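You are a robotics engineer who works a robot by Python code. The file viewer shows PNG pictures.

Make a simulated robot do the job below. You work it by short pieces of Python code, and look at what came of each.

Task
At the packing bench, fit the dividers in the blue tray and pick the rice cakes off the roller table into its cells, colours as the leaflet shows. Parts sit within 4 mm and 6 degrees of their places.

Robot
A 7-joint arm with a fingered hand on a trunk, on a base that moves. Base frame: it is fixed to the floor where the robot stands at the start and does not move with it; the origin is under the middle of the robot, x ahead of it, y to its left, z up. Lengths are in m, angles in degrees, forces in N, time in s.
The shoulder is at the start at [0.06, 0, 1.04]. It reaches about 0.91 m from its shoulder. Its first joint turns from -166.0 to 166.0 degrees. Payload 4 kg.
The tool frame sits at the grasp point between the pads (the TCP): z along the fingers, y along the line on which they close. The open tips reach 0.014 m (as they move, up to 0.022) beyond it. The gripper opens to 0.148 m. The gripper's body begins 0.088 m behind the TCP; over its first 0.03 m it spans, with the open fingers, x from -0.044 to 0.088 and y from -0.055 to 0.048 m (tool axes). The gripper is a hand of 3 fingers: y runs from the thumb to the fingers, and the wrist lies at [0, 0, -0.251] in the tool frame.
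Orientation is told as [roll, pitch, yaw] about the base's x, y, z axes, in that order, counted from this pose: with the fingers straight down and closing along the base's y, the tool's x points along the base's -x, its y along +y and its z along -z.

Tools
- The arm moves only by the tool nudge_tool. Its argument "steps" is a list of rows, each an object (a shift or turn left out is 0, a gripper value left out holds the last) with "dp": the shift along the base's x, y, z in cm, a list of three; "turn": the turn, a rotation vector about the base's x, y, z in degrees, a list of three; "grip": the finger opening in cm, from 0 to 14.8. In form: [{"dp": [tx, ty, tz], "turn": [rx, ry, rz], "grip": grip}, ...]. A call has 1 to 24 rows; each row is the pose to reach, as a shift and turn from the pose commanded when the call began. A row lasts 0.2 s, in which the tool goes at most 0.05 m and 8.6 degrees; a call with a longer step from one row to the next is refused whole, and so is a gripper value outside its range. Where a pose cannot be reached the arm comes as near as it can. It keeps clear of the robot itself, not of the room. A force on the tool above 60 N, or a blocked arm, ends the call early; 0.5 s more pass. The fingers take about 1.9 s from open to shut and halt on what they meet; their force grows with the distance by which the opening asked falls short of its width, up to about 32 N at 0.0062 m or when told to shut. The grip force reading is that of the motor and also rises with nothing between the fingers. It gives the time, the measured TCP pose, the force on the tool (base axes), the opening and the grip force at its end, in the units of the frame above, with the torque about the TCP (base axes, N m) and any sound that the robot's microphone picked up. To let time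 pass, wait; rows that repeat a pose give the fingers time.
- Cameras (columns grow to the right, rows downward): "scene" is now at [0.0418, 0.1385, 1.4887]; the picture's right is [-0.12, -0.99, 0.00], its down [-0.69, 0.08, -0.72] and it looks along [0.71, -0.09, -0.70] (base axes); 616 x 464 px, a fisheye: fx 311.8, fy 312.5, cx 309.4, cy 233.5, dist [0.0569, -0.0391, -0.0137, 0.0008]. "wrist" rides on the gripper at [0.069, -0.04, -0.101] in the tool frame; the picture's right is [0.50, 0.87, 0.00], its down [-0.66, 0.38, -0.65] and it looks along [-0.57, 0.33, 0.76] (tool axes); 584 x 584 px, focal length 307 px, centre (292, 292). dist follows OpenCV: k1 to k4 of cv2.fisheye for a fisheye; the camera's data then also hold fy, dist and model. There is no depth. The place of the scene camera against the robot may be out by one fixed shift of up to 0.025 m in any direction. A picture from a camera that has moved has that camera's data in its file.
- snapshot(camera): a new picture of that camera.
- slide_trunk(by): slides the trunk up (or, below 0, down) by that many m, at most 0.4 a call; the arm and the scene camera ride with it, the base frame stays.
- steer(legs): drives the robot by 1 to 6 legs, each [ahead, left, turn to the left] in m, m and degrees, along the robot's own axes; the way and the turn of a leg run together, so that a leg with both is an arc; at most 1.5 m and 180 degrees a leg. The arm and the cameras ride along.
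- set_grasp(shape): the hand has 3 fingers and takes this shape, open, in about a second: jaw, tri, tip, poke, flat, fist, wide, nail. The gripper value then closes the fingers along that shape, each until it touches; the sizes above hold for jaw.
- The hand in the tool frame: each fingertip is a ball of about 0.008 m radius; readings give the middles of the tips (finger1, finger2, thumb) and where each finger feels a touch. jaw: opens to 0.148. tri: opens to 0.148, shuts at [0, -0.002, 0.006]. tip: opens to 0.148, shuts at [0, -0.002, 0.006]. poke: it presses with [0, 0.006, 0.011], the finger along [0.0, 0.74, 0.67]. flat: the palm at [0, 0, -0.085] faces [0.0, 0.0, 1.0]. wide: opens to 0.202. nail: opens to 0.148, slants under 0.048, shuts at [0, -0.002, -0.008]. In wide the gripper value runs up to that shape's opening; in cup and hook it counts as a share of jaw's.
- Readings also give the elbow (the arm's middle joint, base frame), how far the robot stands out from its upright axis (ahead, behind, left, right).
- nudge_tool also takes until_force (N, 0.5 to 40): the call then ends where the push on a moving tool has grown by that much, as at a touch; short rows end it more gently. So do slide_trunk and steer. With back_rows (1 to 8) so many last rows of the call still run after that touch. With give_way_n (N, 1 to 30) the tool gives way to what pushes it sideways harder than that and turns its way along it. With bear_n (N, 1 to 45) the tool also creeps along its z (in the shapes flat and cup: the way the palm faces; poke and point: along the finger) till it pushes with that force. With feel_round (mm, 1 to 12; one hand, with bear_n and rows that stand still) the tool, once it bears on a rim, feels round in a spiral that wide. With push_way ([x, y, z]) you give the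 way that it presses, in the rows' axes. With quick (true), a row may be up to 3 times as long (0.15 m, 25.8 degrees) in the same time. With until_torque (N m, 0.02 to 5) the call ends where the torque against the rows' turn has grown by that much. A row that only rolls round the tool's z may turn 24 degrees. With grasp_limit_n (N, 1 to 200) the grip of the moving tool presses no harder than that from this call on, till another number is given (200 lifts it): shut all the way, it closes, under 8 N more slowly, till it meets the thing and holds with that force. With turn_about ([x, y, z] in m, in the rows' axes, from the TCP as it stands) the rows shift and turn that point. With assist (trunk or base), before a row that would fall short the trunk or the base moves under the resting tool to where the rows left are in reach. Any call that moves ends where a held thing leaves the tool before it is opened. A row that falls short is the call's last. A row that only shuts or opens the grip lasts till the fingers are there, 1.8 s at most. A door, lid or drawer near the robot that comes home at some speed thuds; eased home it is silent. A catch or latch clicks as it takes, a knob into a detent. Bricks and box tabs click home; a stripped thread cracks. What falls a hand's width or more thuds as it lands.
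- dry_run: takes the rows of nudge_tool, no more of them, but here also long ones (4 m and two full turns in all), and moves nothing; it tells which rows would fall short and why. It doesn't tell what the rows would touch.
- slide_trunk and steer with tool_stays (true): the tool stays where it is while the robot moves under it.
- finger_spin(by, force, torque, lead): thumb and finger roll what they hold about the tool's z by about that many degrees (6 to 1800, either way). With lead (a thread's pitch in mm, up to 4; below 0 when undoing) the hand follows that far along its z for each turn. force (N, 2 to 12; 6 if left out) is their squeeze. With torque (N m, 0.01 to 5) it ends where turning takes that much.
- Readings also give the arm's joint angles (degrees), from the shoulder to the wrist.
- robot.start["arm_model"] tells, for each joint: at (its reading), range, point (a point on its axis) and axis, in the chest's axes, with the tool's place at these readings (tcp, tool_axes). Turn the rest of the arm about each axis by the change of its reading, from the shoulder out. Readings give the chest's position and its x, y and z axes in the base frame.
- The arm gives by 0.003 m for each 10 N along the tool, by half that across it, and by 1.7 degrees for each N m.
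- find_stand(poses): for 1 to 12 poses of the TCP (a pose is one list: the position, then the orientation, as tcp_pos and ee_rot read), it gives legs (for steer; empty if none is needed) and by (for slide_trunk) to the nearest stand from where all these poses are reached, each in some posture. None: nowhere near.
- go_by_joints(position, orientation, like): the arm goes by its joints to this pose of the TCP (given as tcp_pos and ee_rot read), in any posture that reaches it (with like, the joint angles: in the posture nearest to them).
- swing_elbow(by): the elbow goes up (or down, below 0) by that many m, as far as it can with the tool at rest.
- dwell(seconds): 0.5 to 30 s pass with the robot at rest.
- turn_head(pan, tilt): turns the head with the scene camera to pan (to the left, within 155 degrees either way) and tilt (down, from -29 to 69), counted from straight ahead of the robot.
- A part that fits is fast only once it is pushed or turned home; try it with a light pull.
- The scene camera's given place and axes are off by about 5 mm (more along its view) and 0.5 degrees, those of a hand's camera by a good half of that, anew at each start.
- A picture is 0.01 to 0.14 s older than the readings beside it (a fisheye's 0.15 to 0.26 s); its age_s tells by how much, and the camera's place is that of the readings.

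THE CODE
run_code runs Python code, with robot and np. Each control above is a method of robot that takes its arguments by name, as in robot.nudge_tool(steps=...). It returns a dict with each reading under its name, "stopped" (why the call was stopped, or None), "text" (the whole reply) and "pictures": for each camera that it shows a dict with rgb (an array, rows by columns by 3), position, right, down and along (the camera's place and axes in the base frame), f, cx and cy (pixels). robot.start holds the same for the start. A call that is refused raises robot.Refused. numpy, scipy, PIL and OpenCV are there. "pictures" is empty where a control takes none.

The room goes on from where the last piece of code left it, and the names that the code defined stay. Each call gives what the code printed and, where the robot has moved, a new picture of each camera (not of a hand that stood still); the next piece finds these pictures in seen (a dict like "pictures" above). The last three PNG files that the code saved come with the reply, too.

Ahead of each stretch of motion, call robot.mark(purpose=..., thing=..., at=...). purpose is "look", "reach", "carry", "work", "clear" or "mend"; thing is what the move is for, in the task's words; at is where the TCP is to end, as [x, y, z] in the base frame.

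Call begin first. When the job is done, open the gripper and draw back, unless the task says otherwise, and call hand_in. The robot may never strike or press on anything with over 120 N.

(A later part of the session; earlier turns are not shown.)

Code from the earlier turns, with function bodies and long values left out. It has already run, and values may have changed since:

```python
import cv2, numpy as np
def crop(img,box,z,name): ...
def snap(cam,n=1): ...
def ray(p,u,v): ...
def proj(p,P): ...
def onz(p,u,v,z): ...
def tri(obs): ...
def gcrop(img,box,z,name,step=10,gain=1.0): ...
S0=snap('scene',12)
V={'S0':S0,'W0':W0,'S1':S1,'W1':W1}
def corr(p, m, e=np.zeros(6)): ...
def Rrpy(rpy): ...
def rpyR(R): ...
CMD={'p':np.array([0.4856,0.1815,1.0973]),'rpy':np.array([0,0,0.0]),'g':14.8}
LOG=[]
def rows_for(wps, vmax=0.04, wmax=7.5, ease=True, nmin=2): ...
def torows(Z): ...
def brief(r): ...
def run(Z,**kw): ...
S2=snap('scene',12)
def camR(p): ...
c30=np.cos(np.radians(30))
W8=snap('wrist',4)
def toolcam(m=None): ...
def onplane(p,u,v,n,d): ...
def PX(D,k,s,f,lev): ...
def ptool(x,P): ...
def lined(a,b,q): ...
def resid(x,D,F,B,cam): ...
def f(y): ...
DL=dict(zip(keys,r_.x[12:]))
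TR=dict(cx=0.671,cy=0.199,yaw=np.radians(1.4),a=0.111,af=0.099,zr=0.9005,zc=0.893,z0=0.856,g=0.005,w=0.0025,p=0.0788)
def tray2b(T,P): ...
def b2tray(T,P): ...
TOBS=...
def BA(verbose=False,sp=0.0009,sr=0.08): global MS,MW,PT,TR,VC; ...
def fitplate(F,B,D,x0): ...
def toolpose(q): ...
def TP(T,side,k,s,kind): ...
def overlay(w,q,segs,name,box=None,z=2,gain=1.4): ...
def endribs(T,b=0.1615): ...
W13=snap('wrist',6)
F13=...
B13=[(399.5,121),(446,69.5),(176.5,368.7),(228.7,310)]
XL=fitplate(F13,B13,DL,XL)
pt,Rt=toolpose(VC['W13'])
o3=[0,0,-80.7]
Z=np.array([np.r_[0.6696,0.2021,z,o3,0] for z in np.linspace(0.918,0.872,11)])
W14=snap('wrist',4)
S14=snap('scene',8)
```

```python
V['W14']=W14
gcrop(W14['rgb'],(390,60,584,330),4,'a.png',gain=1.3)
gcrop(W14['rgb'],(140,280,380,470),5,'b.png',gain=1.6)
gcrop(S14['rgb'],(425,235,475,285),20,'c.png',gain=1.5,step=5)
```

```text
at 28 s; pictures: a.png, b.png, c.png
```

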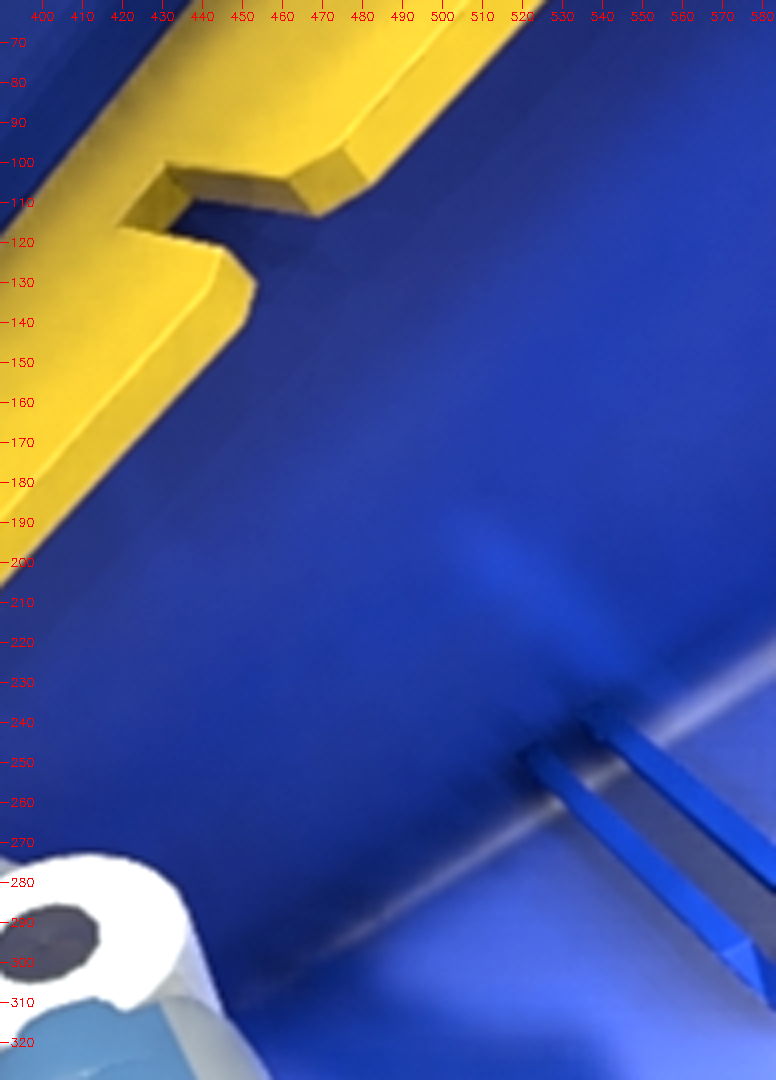

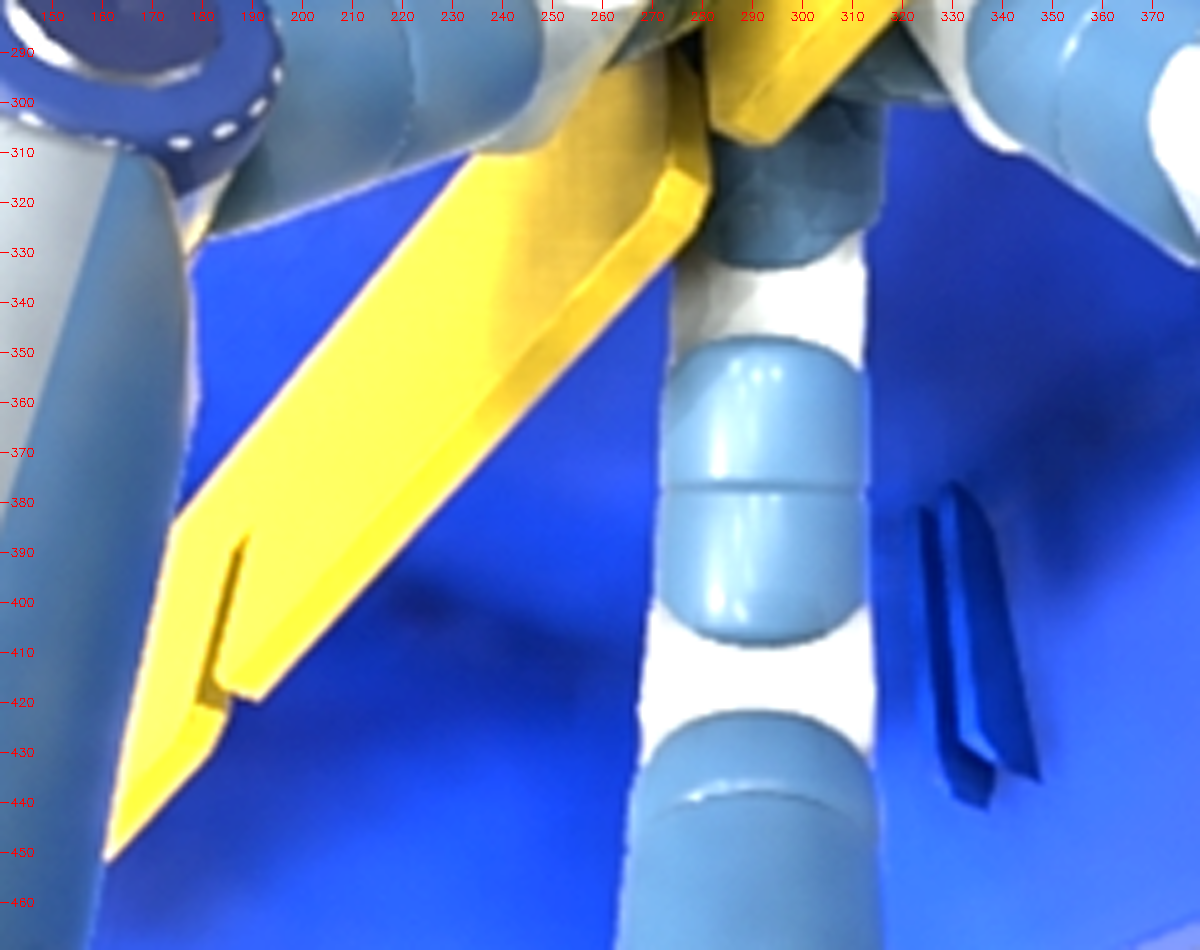

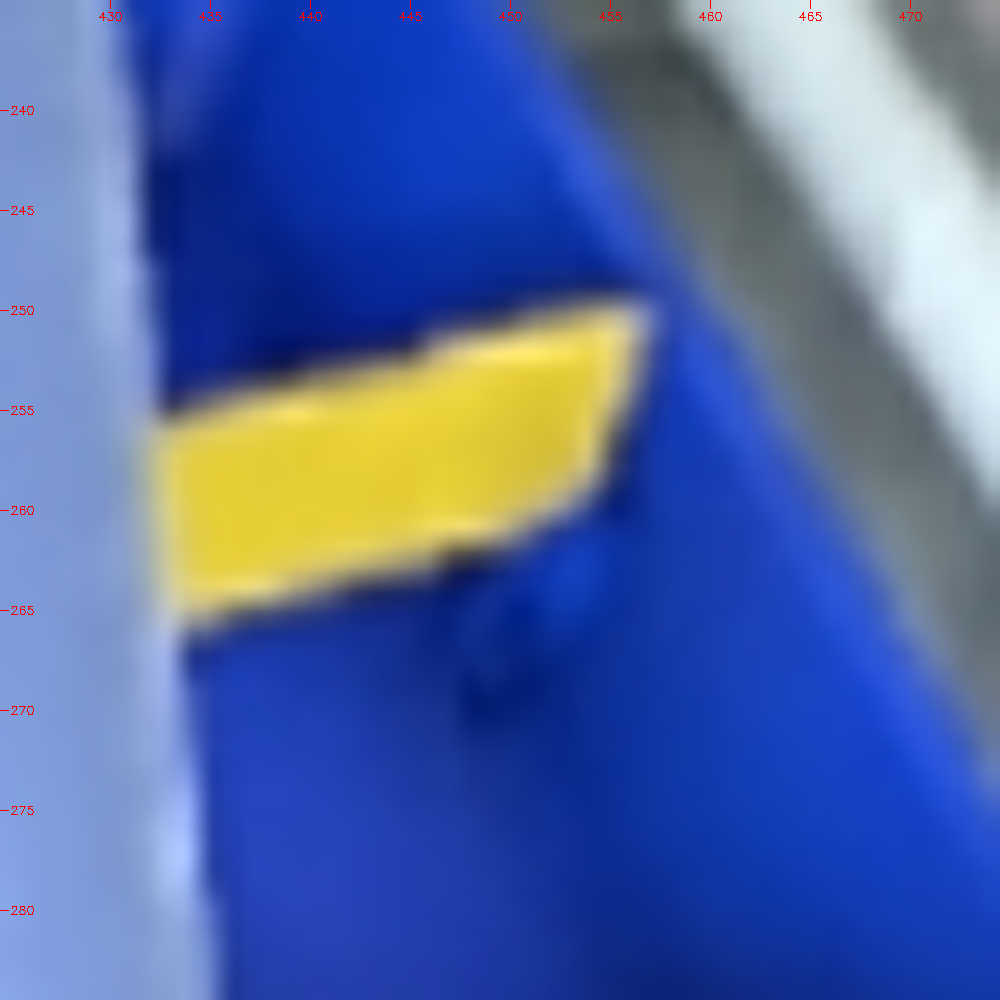

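```python
TOBS['W14']=[((1,1,-1,'ci'),(577.3,293.7)),((1,1,-1,'co'),(570.3,298.7)),((1,-1,1,'wa'),(347.7,436)),((1,-1,-1,'wa'),(337.3,441.7)),((1,-1,1,'bo'),(330.3,375.5))]
BA(); tc=toolcam()
F14=[((1,1,-1,'bot'),(431,100)),((1,-1,-1,'bot'),(418.7,115.7)),((1,1,1,'bot'),(438,109)),((1,1,-1,'ch'),(461,104)),((1,1,1,'ch'),(469.3,113.7)),((1,1,-1,'top'),(474.7,95.7)),((1,1,1,'top'),(483,105.7)),
((1,-1,-1,'ch'),(445,121.3)),((1,-1,1,'ch'),(453.7,130.7)),((1,-1,-1,'top'),(441.7,131)),((1,-1,1,'top'),(450,140.3)),((0,1,1,'top'),(293,309)),((-1,1,1,'top'),(191.5,420)),((-1,1,-1,'bot'),(189,386))]
B14=[(389.5,119),(438.5,59.5),(173.7,384.5),(234.3,310)]
XL=fitplate(F14,B14,DL,XL)
pt,Rt=toolpose(VC['W14']); print(pt,rpyR(Rt))
for P in ([0.1575,0,-DL['H']],[0.1575,0,0],[0,0,-DL['H']],[-0.1575,0,-DL['H']],[-0.1575,0,0],[0,0,0]): print(P,b2tray(TR,pt+Rt@ptool(XL,P)))
ol=[pt+Rt@ptool(XL,P) for P in ([0,-.0018,0],[-0.1575,-.0018,0],[-0.1575,-.0018,-DL['H']],[0,-.0018,-DL['H']])]
overlay(S14,corr(S14,MS),endribs(TR,0.160)+[ol],'a.png',(425,235,475,285),20,1.5)
ol=[pt+Rt@ptool(XL,P) for P in ([0,-.0018,0],[0.1575,-.0018,0],[0.1575,-.0018,-DL['H']],[0,-.0018,-DL['H']])]
overlay(S14,corr(S14,MS),endribs(TR,0.160)+[ol],'b.png',(325,260,365,300),20,1.5)
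overlay(S2,corr(S2,MS),endribs(TR,0.160),'c.png',(425,235,475,285),20,1.8)
```

```text
MS [-11.507   -0.9806  -3.6463] [0.0173 0.0311 0.4647] MW [ 0.5892 -0.1107  0.0325] [ 0.1742  0.1902 -0.44  ] sd [0.3338 1.5311 1.6526] [0.0755 0.0937 0.0983]
{'cx': 0.6674, 'cy': 0.1968, 'yaw': 1.7945, 'a': 0.1143, 'af': 0.1027, 'zr': 0.8989, 'zc': 0.8951, 'z0': 0.8559, 'g': 0.0054, 'w': 0.0025, 'p': 0.0789, 'zf': 0.8988, 'ax': 0.1074}
{'cx': 0.0007, 'cy': 0.0007, 'yaw': 0.1237, 'a': 0.0008, 'af': 0.0007, 'zr': 0.0023, 'zc': 0.0023, 'z0': 0.0024, 'g': 0.0001, 'w': 0.0001, 'p': 0.0006, 'zf': 0.0023, 'ax': 0.0008}
S0 [-0.2  0.1  0.1] [0.01 0.   0.01] [0.4, 1.4, 0.1]
W0 [ 0.3 -0.3  0.2] [-0.01 -0.03 -0.09] [0.5, 0.4]
S1 [ 0.2 -0.  -0.1] [ 0.   -0.01 -0.02] [0.3, 0.2, 0.1]
W1 [-0.4  0.4 -0.2] [0.02 0.01 0.01] [0.2, 0.1, 0.2]
W2 [ 0.8 -0.   0.2] [-0.02  0.    0.13] []
W3 [-0.  -0.4  0.2] [-0.01  0.   -0.  ] []
W5 [ 0.4  0.4 -0.1] [ 0.01 -0.01  0.  ] []
W7 [-0.4 -0.4  0.1] [-0.01  0.01 -0.  ] []
W12 [-0.1  0.9 -0.1] [ 0.05 -0.01 -0.02] [0.3, 0.6, 0.4, 0.6, 0.7, 0.1, 0.5, 0.7, 0.7, 0.7, 0.3, 0.7, 0.2, 0.6, 0.3, 0.4, 0.3, 0.2, 0.0, 0.9, 0.1, 0.8, 0.8, 0.5, 1.2, 1.3, 0.2, 0.7, 1.0, 0.0, 0.4]
W13 [ 0.  -0.2 -0.6] [-0.01  0.03  0.06] [0.5, 0.3, 0.6, 0.2, 1.0, 0.6, 0.4, 0.2, 0.1, 0.6, 0.8, 0.1, 0.3, 0.6, 0.5, 0.2, 0.5, 1.7, 0.1, 0.1, 0.5]
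W14 [-0.4 -0.3  0.4] [ 0.01  0.   -0.03] [0.7, 0.4, 0.3, 0.5, 0.5]
plate [ -1.2685  -2.7002 -21.4273] [ 1.2612 -7.4262  7.3469] res 1.0
[0.6699 0.2025 0.8932] [ -0.0864  -0.0623 -80.6019]
[0.1575, 0, np.float64(-0.037513757091327635)] [-0.0011  0.1553  0.8567]
[0.1575, 0, 0] [-0.0006  0.1602  0.8939]
[0, 0, np.float64(-0.037513757091327635)] [-0.0003 -0.0008  0.8775]
[-0.1575, 0, np.float64(-0.037513757091327635)] [ 0.0006 -0.157   0.8982]
[-0.1575, 0, 0] [ 0.0011 -0.152   0.9354]
[0, 0, 0] [0.0003 0.0041 0.9146]
at 28 s; pictures: a.png, b.png, c.png
```

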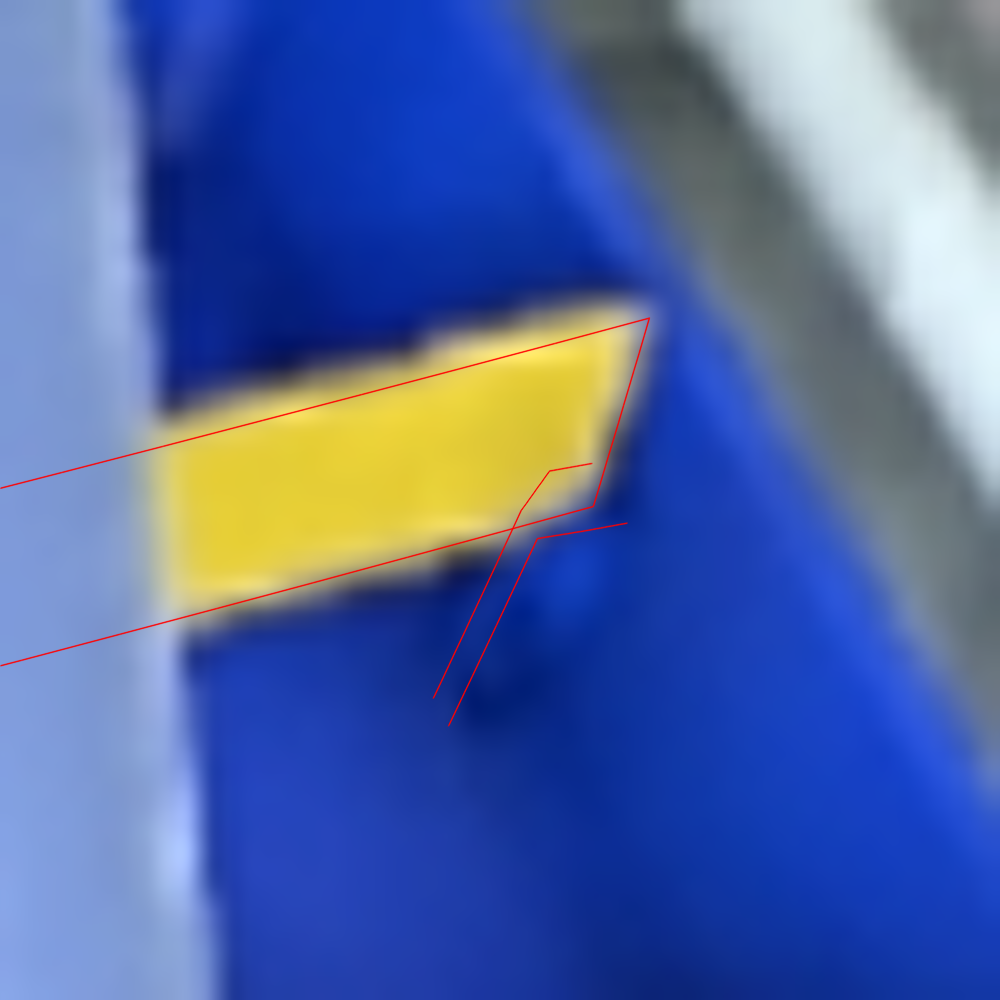

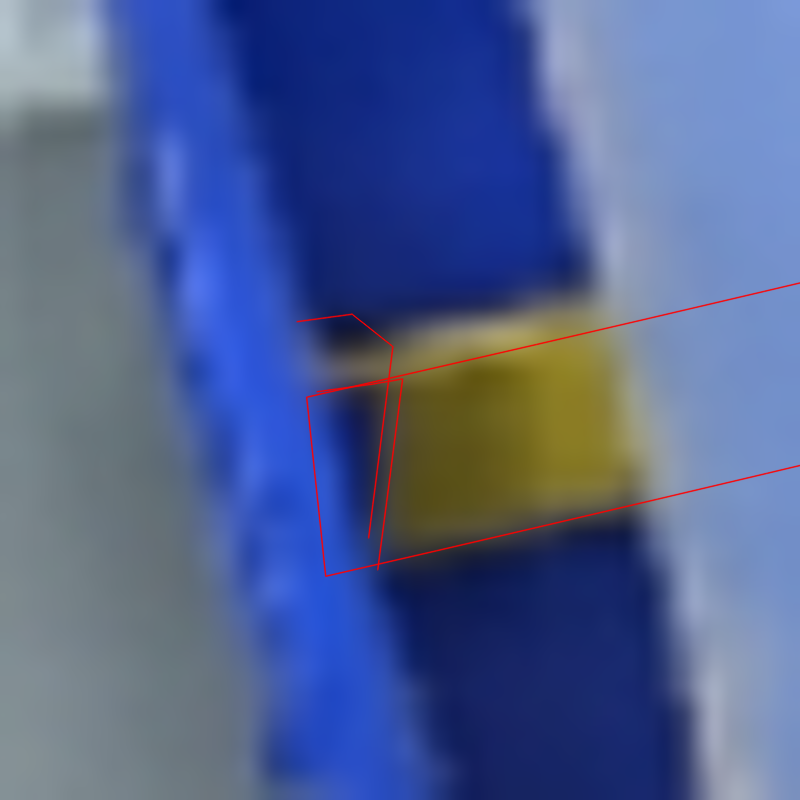

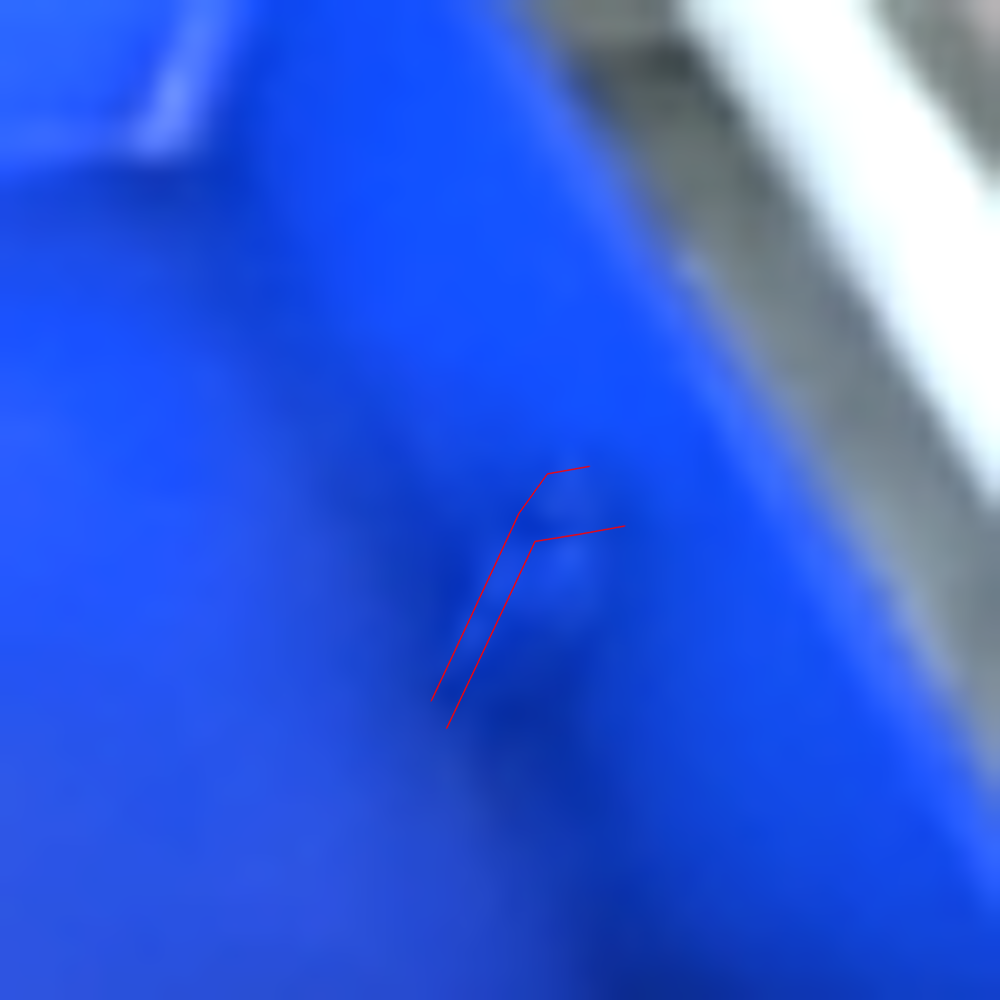

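```python
def run(Z,quiet=False,**kw):
    Z=np.asarray(Z,float); start=np.r_[CMD['p'],CMD['rpy'],CMD['g']]
    r=robot.nudge_tool(steps=torows(Z),**kw)
    if r['stopped'] is None:
        CMD.update(p=Z[-1][:3].copy(),rpy=Z[-1][3:6].copy(),g=float(Z[-1][6]))
    elif "row's line" in r['text']:
        P=np.vstack([start,Z]); Q=np.vstack([np.linspace(a,b,200) for a,b in zip(P[:-1],P[1:])])
        i=np.argmin(np.linalg.norm(Q[:,:3]-r['tcp_pos'],axis=1)); CMD.update(p=Q[i,:3].copy(),rpy=Q[i,3:6].copy(),g=float(Z[min(i//200,len(Z)-1)][6]))
    else:
        o_=np.array(r['ee_rot'],float); o_[2]+=360*np.round((CMD['rpy'][2]-o_[2])/360)
        CMD.update(p=np.array(r['tcp_pos'],float),rpy=o_,g=float(Z[-1][6]))
    LOG.append((dict(CMD),r))
    skip=('elbow','joints allow','trunk travel','robot x','stands out','chest','head pan','shape')
    print('\n'.join(l for l in r['text'].split('\n') if not l.startswith(skip))); print('CMD',CMD)
    return r
CMD.update(p=np.array([0.6696,0.2021,0.8945]),rpy=np.array(o3,float))
robot.mark(purpose='work',thing='long divider',at=[0.669,0.202,0.873])
Z=np.array([np.r_[0.6689,0.2021,z,[0,0,-80.9],0] for z in np.linspace(0.8935,0.8725,8)])
r=run(Z,until_force=8)
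W15=snap('wrist',4); S15=snap('scene',8)
gcrop(S15['rgb'],(315,215,495,345),7,'a.png',gain=1.4)
```

```text
time_s: 29.1
tcp_pos: [0.6687, 0.2019, 0.8917]
ee_rot: [-0.1, 0.0, -80.7]
force: [0.0, 0.4, -1.4]
torque: [0.0, 0.0, -0.01]
width: 0.0061
grip_force: 31.7
fingertips: [[0.0002, 0.0063, 0.0025], [-0.0058, 0.0048, 0.0015], [0.0003, -0.0077, 0.0052]]
touch: [-, -, [-0.0016, -0.0032, 0.0058]]
joint angles: [-19.2, 35.8, -48.3, 103.0, 31.8, 55.9, -51.7]
stopped in row 4: the force on the tool changed by as much as was asked; the commanded pose now lies on the row's line, as far along as the tool got
CMD {'p': array([0.6689, 0.2021, 0.8917]), 'rpy': array([  0. ,   0. , -80.9]), 'g': 0.0}
at 29 s; pictures: scene, wrist, a.png
```

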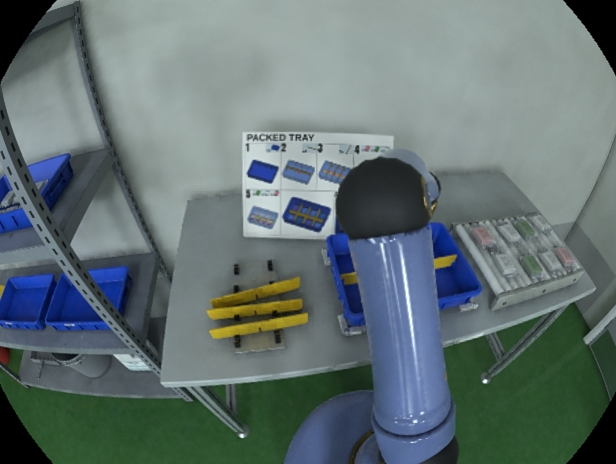

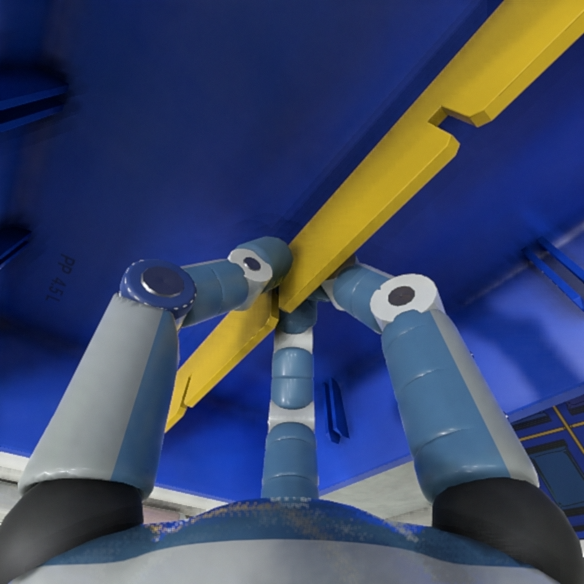

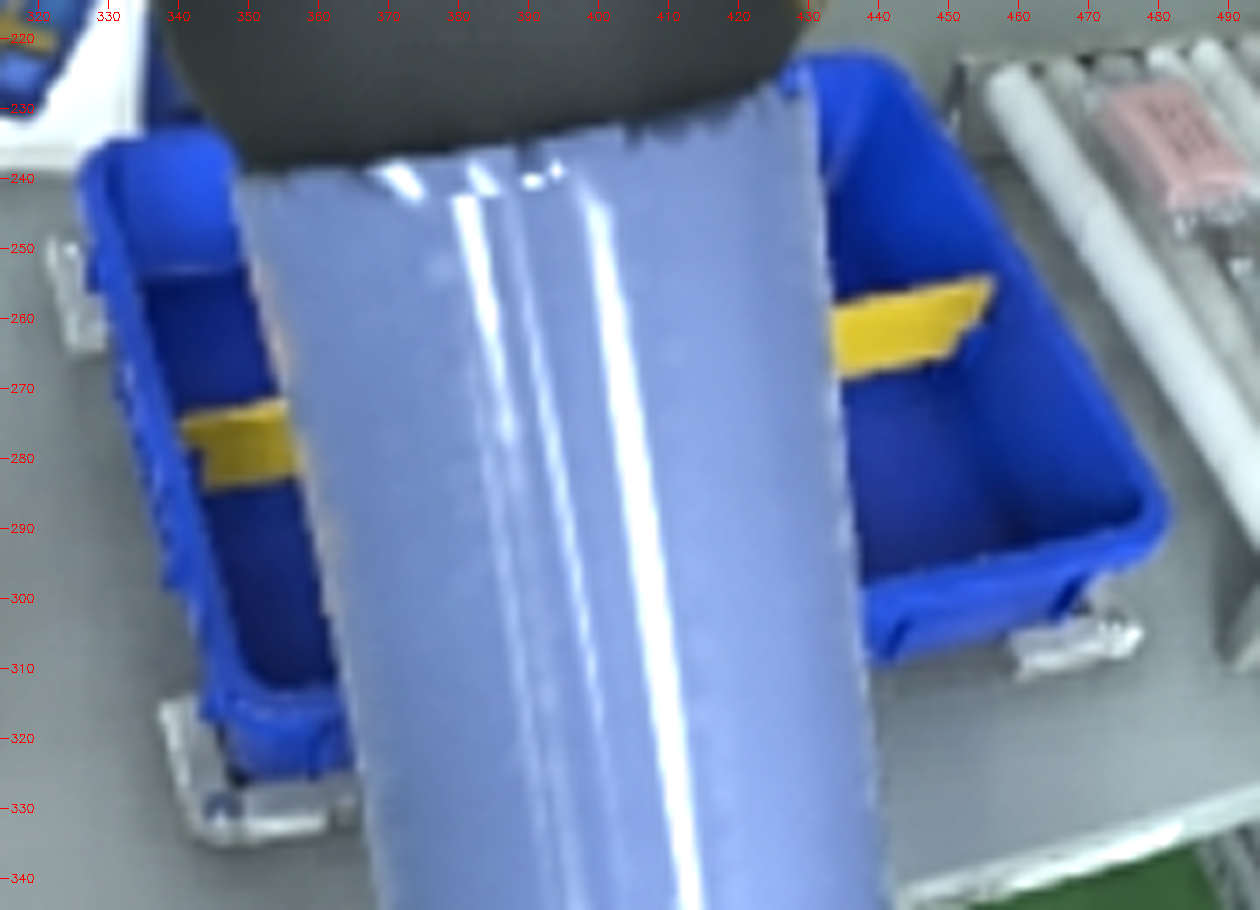

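```python
Z=np.array([np.r_[0.6689,0.2021,z,[0,0,-80.9],0] for z in np.linspace(0.888,0.870,6)])
r=run(Z,until_force=8)
W16=snap('wrist',4); S16=snap('scene',8)
gcrop(S16['rgb'],(315,215,495,345),7,'a.png',gain=1.4)
```

```text
time_s: 31.1
tcp_pos: [0.6692, 0.2015, 0.8741]
ee_rot: [-0.1, 0.0, -80.7]
force: [-0.3, 0.0, 1.5]
torque: [0.03, 0.01, 0.0]
width: 0.0061
grip_force: 32.0
fingertips: [[0.0002, 0.0063, 0.0025], [-0.0064, 0.0063, 0.0021], [0.0003, -0.0077, 0.0052]]
touch: [-, -, [-0.001, -0.0031, 0.005]]
joint angles: [-17.9, 37.3, -46.6, 103.9, 33.2, 53.6, -52.8]
stopped in row 6: the force on the tool changed by as much as was asked; the commanded pose now lies on the row's line, as far along as the tool got
CMD {'p': array([0.6689, 0.2021, 0.8741]), 'rpy': array([  0. ,   0. , -80.9]), 'g': 0.0}
at 31 s; pictures: scene, wrist, a.png
```

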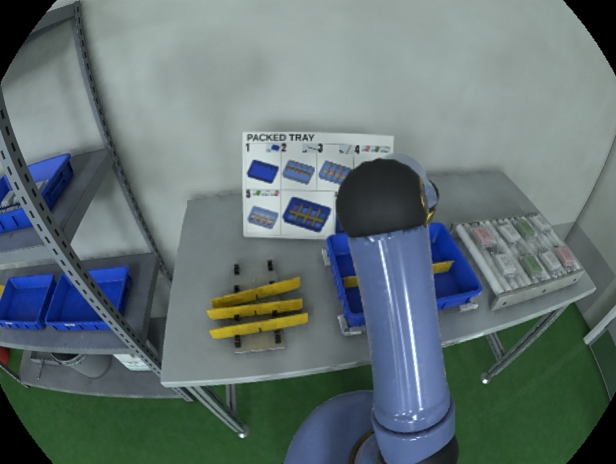

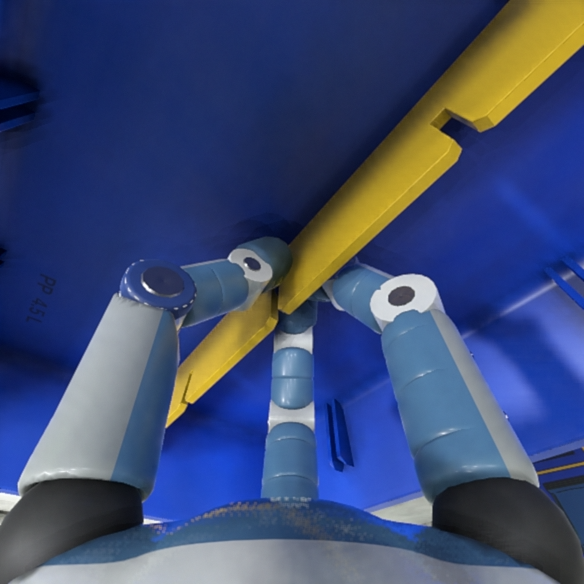

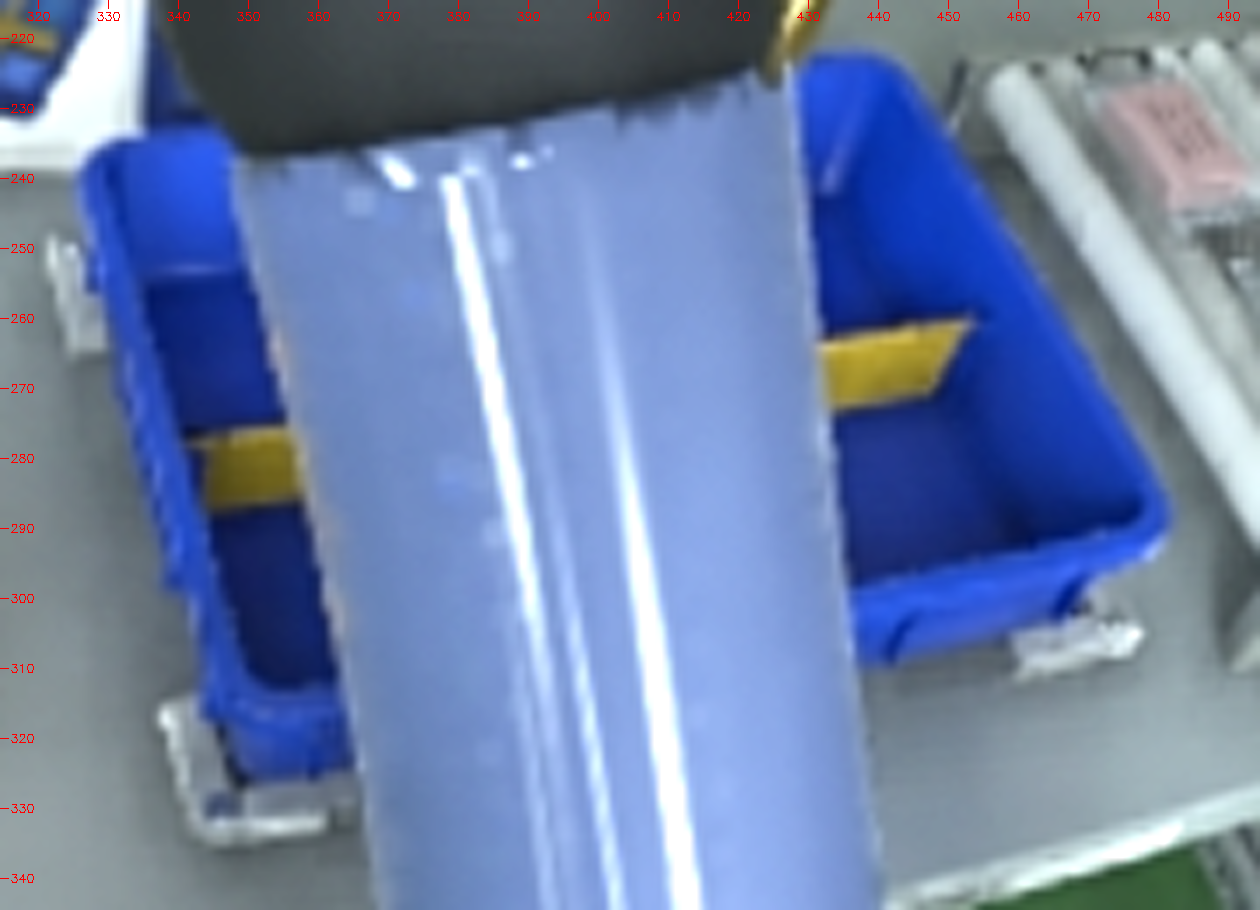

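```python
def fj(uv,which,off=0.0095):
    u_,n_={'f1':([c30,.5,0],[.5,-c30,0]),'th':([0,-1,0],[1,0,0])}[which]
    P=onplane(tc,*uv,n_,off); return np.round([P@np.array(u_),P[2]],4)
for nm,th,f1 in [('open r.082',[(58,180),(37,262)],[(518,184),(543,265)]),('r.031',[(194,238),(90,265)],[(402,224),(480,270)]),('r.0253',[(204,243),(97,266)],[(391,230),(470,272)]),('r.023',[(210,243),(110,267)],[(381,232),(456,273)]),('shut',[(256,264),(177,288)],[(335,254),(399,291)])]:
    print(nm,'thumb',[fj(a,'th') for a in th],'f1',[fj(a,'f1') for a in f1])
gcrop(W8['rgb'],(30,180,270,340),5,'a.png'); gcrop(W8['rgb'],(320,180,560,340),5,'b.png')
gcrop(S0['rgb'],(410,190,560,330),8,'c.png')
```

```text
open r.082 thumb [array([ 0.0791, -0.0171]), array([ 0.0672, -0.0475])] f1 [array([ 0.0786, -0.0164]), array([ 0.0678, -0.0475])]
r.031 thumb [array([ 0.041 , -0.0152]), array([ 0.059 , -0.0427])] f1 [array([ 0.0474, -0.0108]), array([ 0.0574, -0.0424])]
r.0253 thumb [array([ 0.0376, -0.0154]), array([ 0.0577, -0.0422])] f1 [array([ 0.0436, -0.0113]), array([ 0.0554, -0.0419])]
r.023 thumb [array([ 0.0358, -0.0139]), array([ 0.0553, -0.041 ])] f1 [array([ 0.0405, -0.01  ]), array([ 0.0527, -0.0405])]
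shut thumb [array([ 0.0191, -0.0138]), array([ 0.0395, -0.0392])] f1 [array([ 0.0237, -0.0106]), array([ 0.0388, -0.0393])]
at 31 s; pictures: a.png, b.png, c.png
```

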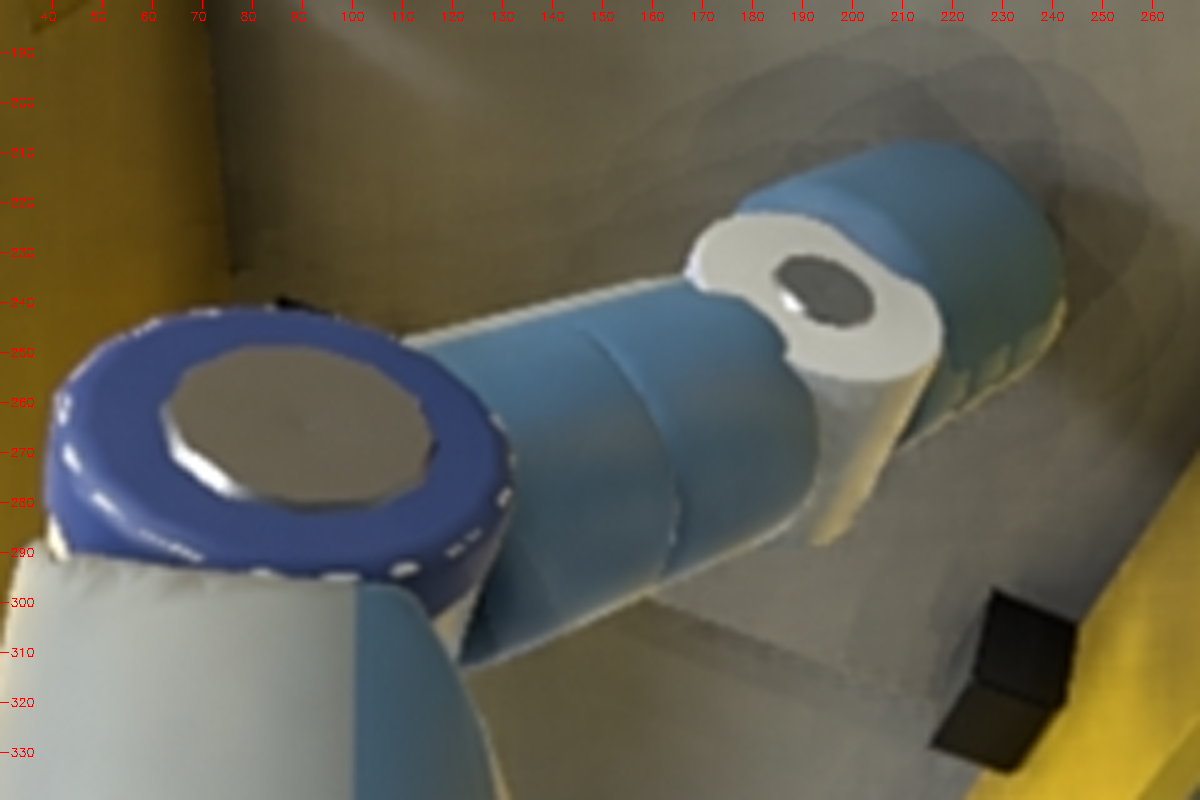

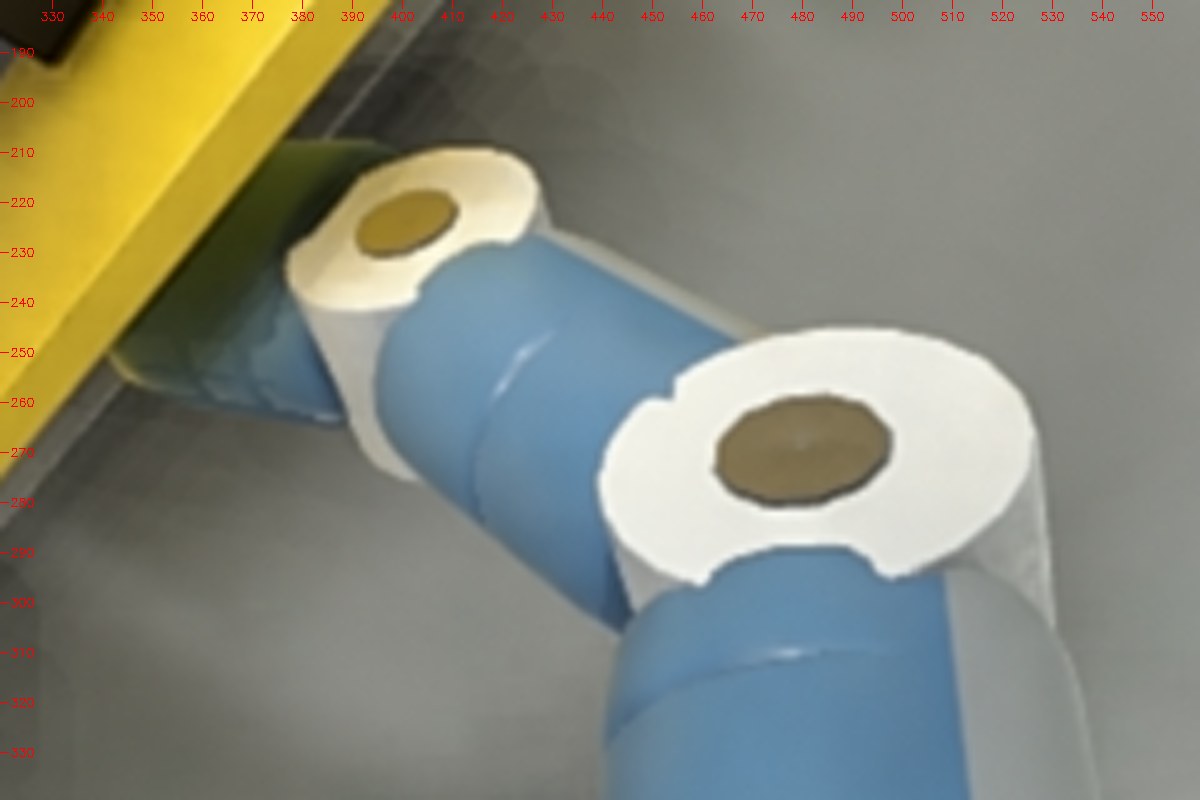

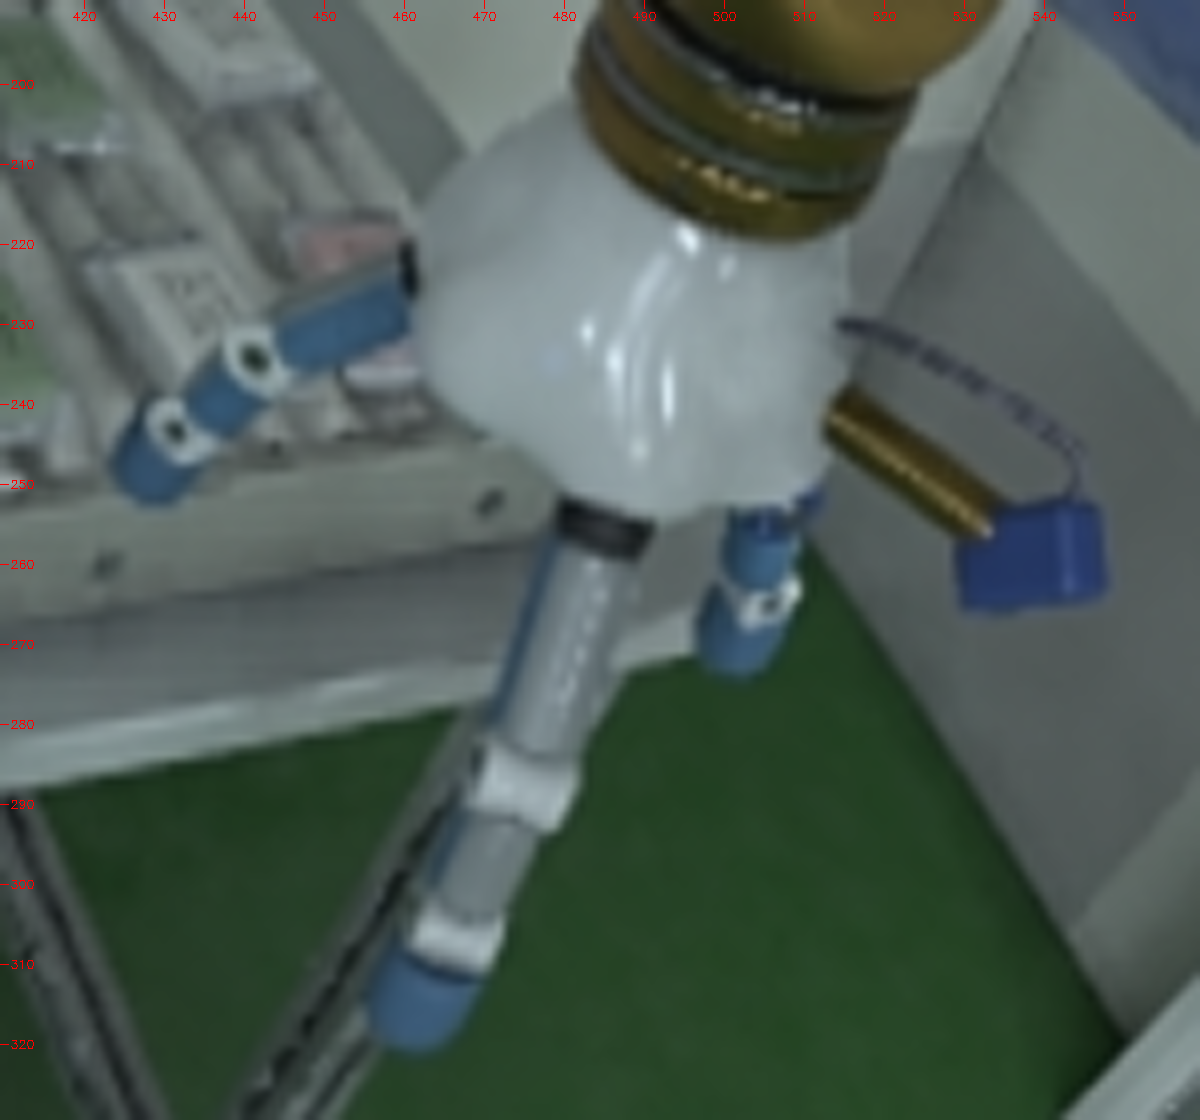

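```python
robot.mark(purpose='clear',thing='long divider',at=[0.669,0.202,0.91])
oo=CMD['rpy'].copy()
r=run([np.r_[CMD['p'],oo,3.8]])
robot.mark(purpose='reach',thing='cross divider',at=[0.571,0.5565,0.892])
Z=rows_for([([0.669,0.202,0.91],oo,3.8),([0.658,0.245,0.958],[0,0,-81.5],3.8),([0.60,0.46,0.962],[0,0,-83.5],3.8),([0.571,0.5565,0.935],[0,0,-84],3.8)],vmax=0.04)
print(len(Z)); r=run(Z)
W17=snap('wrist',6); S17=snap('scene',10)
gcrop(S17['rgb'],(315,215,495,345),7,'a.png',gain=1.4)
```

```text
time_s: 32.6
tcp_pos: [0.6692, 0.2016, 0.8737]
ee_rot: [-0.1, 0.0, -80.7]
force: [-0.6, -0.2, 0.0]
mean force: [0.23, 0.06, 0.76]
torque: [-0.03, -0.01, 0.0]
width: 0.0384
grip_force: 0.0
fingertips: [[0.0239, 0.014, 0.0061], [-0.0245, 0.0134, 0.0062], [-0.0003, -0.0275, 0.0062]]
joint angles: [-17.9, 37.3, -46.6, 103.9, 33.2, 53.5, -52.8]
CMD {'p': array([0.6689, 0.2021, 0.8741]), 'rpy': array([  0. ,   0. , -80.9]), 'g': 3.8}
13
time_s: 35.6
tcp_pos: [0.5705, 0.5552, 0.934]
ee_rot: [0.1, -0.1, -84.0]
force: [-0.1, 0.3, 0.1]
torque: [0.0, -0.01, 0.01]
width: 0.0382
grip_force: 0.1
fingertips: [[0.0224, 0.0141, 0.0063], [-0.0245, 0.0134, 0.0062], [-0.0003, -0.0275, 0.0062]]
joint angles: [-75.2, 22.4, -50.5, 112.2, 20.9, 54.9, 8.5]
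CMD {'p': array([0.571 , 0.5565, 0.935 ]), 'rpy': array([  0.,   0., -84.]), 'g': 3.8}
at 36 s; pictures: scene, wrist, a.png
```

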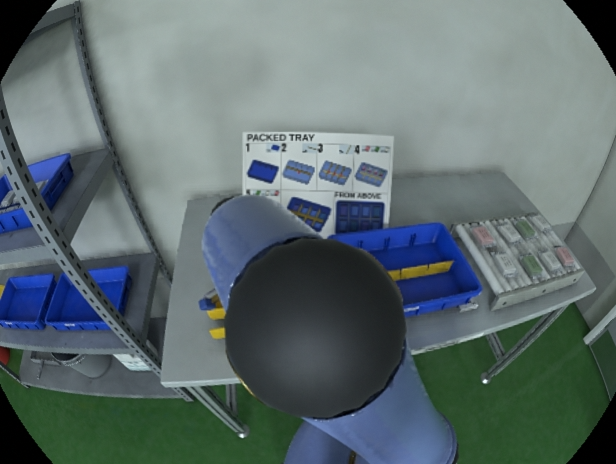

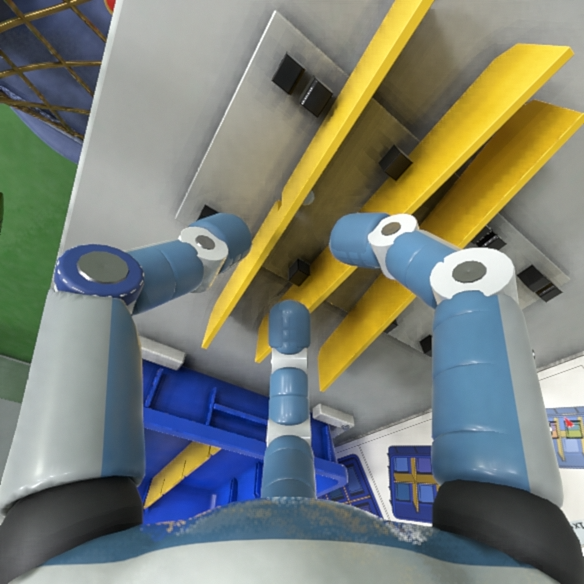

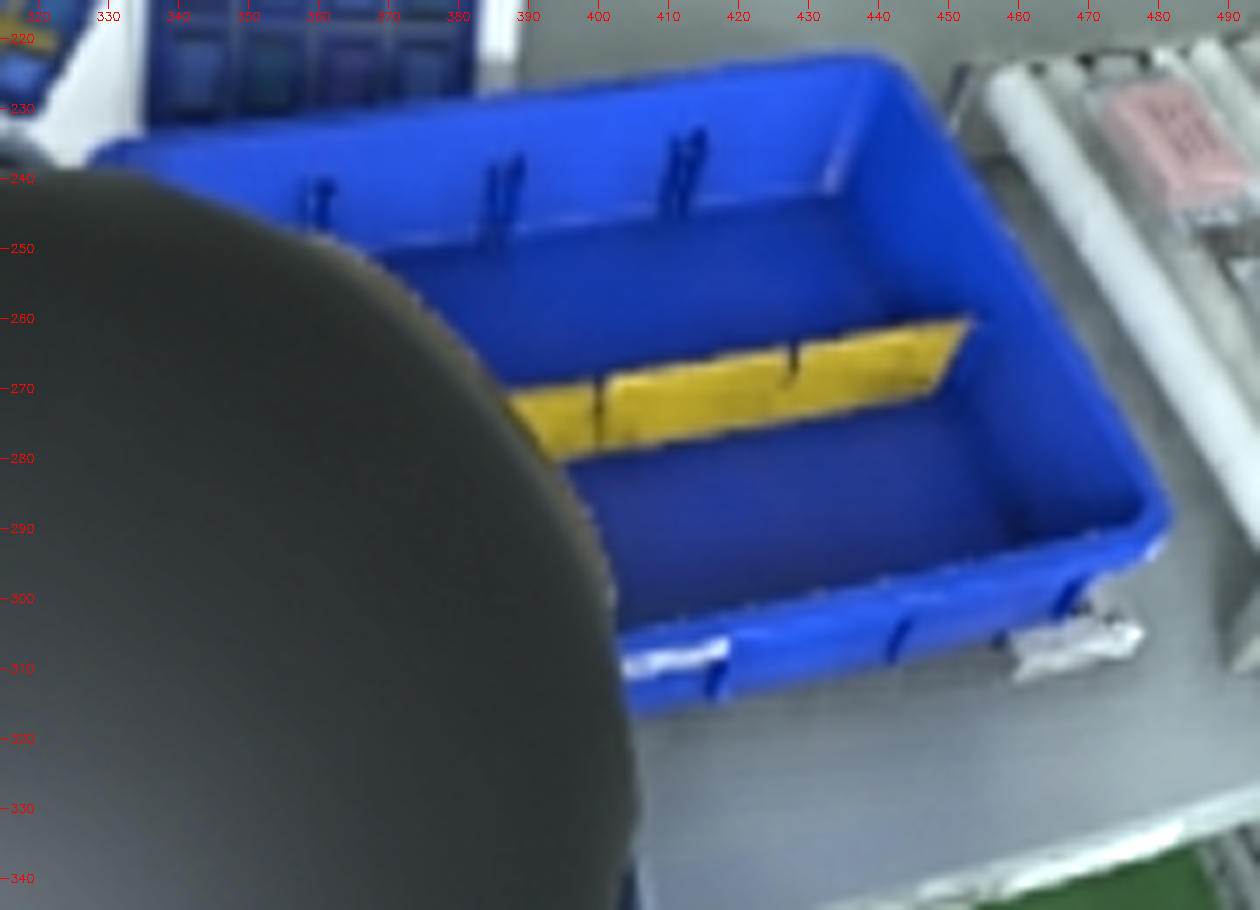

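```python
V['W17']=W17
gcrop(W17['rgb'],(190,290,360,400),7,'a.png',gain=1.2)
gcrop(W17['rgb'],(370,0,584,150),6,'b.png',gain=1.2)
gcrop(W17['rgb'],(235,140,365,270),8,'c.png',gain=1.2)
q=corr(W17,MW)
for n in PT:
    if n[0]=='c': print(n,proj(q,PT[n]).round(1),end='; ')
```

```text
c3_tr [324.5 392. ]; c3_tl [597.  113.6]; c3_s [398.7 279.7]; c2_tr [258.9 362.6]; c2_tl [582.7  46.3]; c2_s [353.8 239.2]; c1_tr [207.9 348.7]; c1_tl [468.6 -58.4]; c1_s [282.4 206.7];
at 36 s; pictures: a.png, b.png, c.png
```

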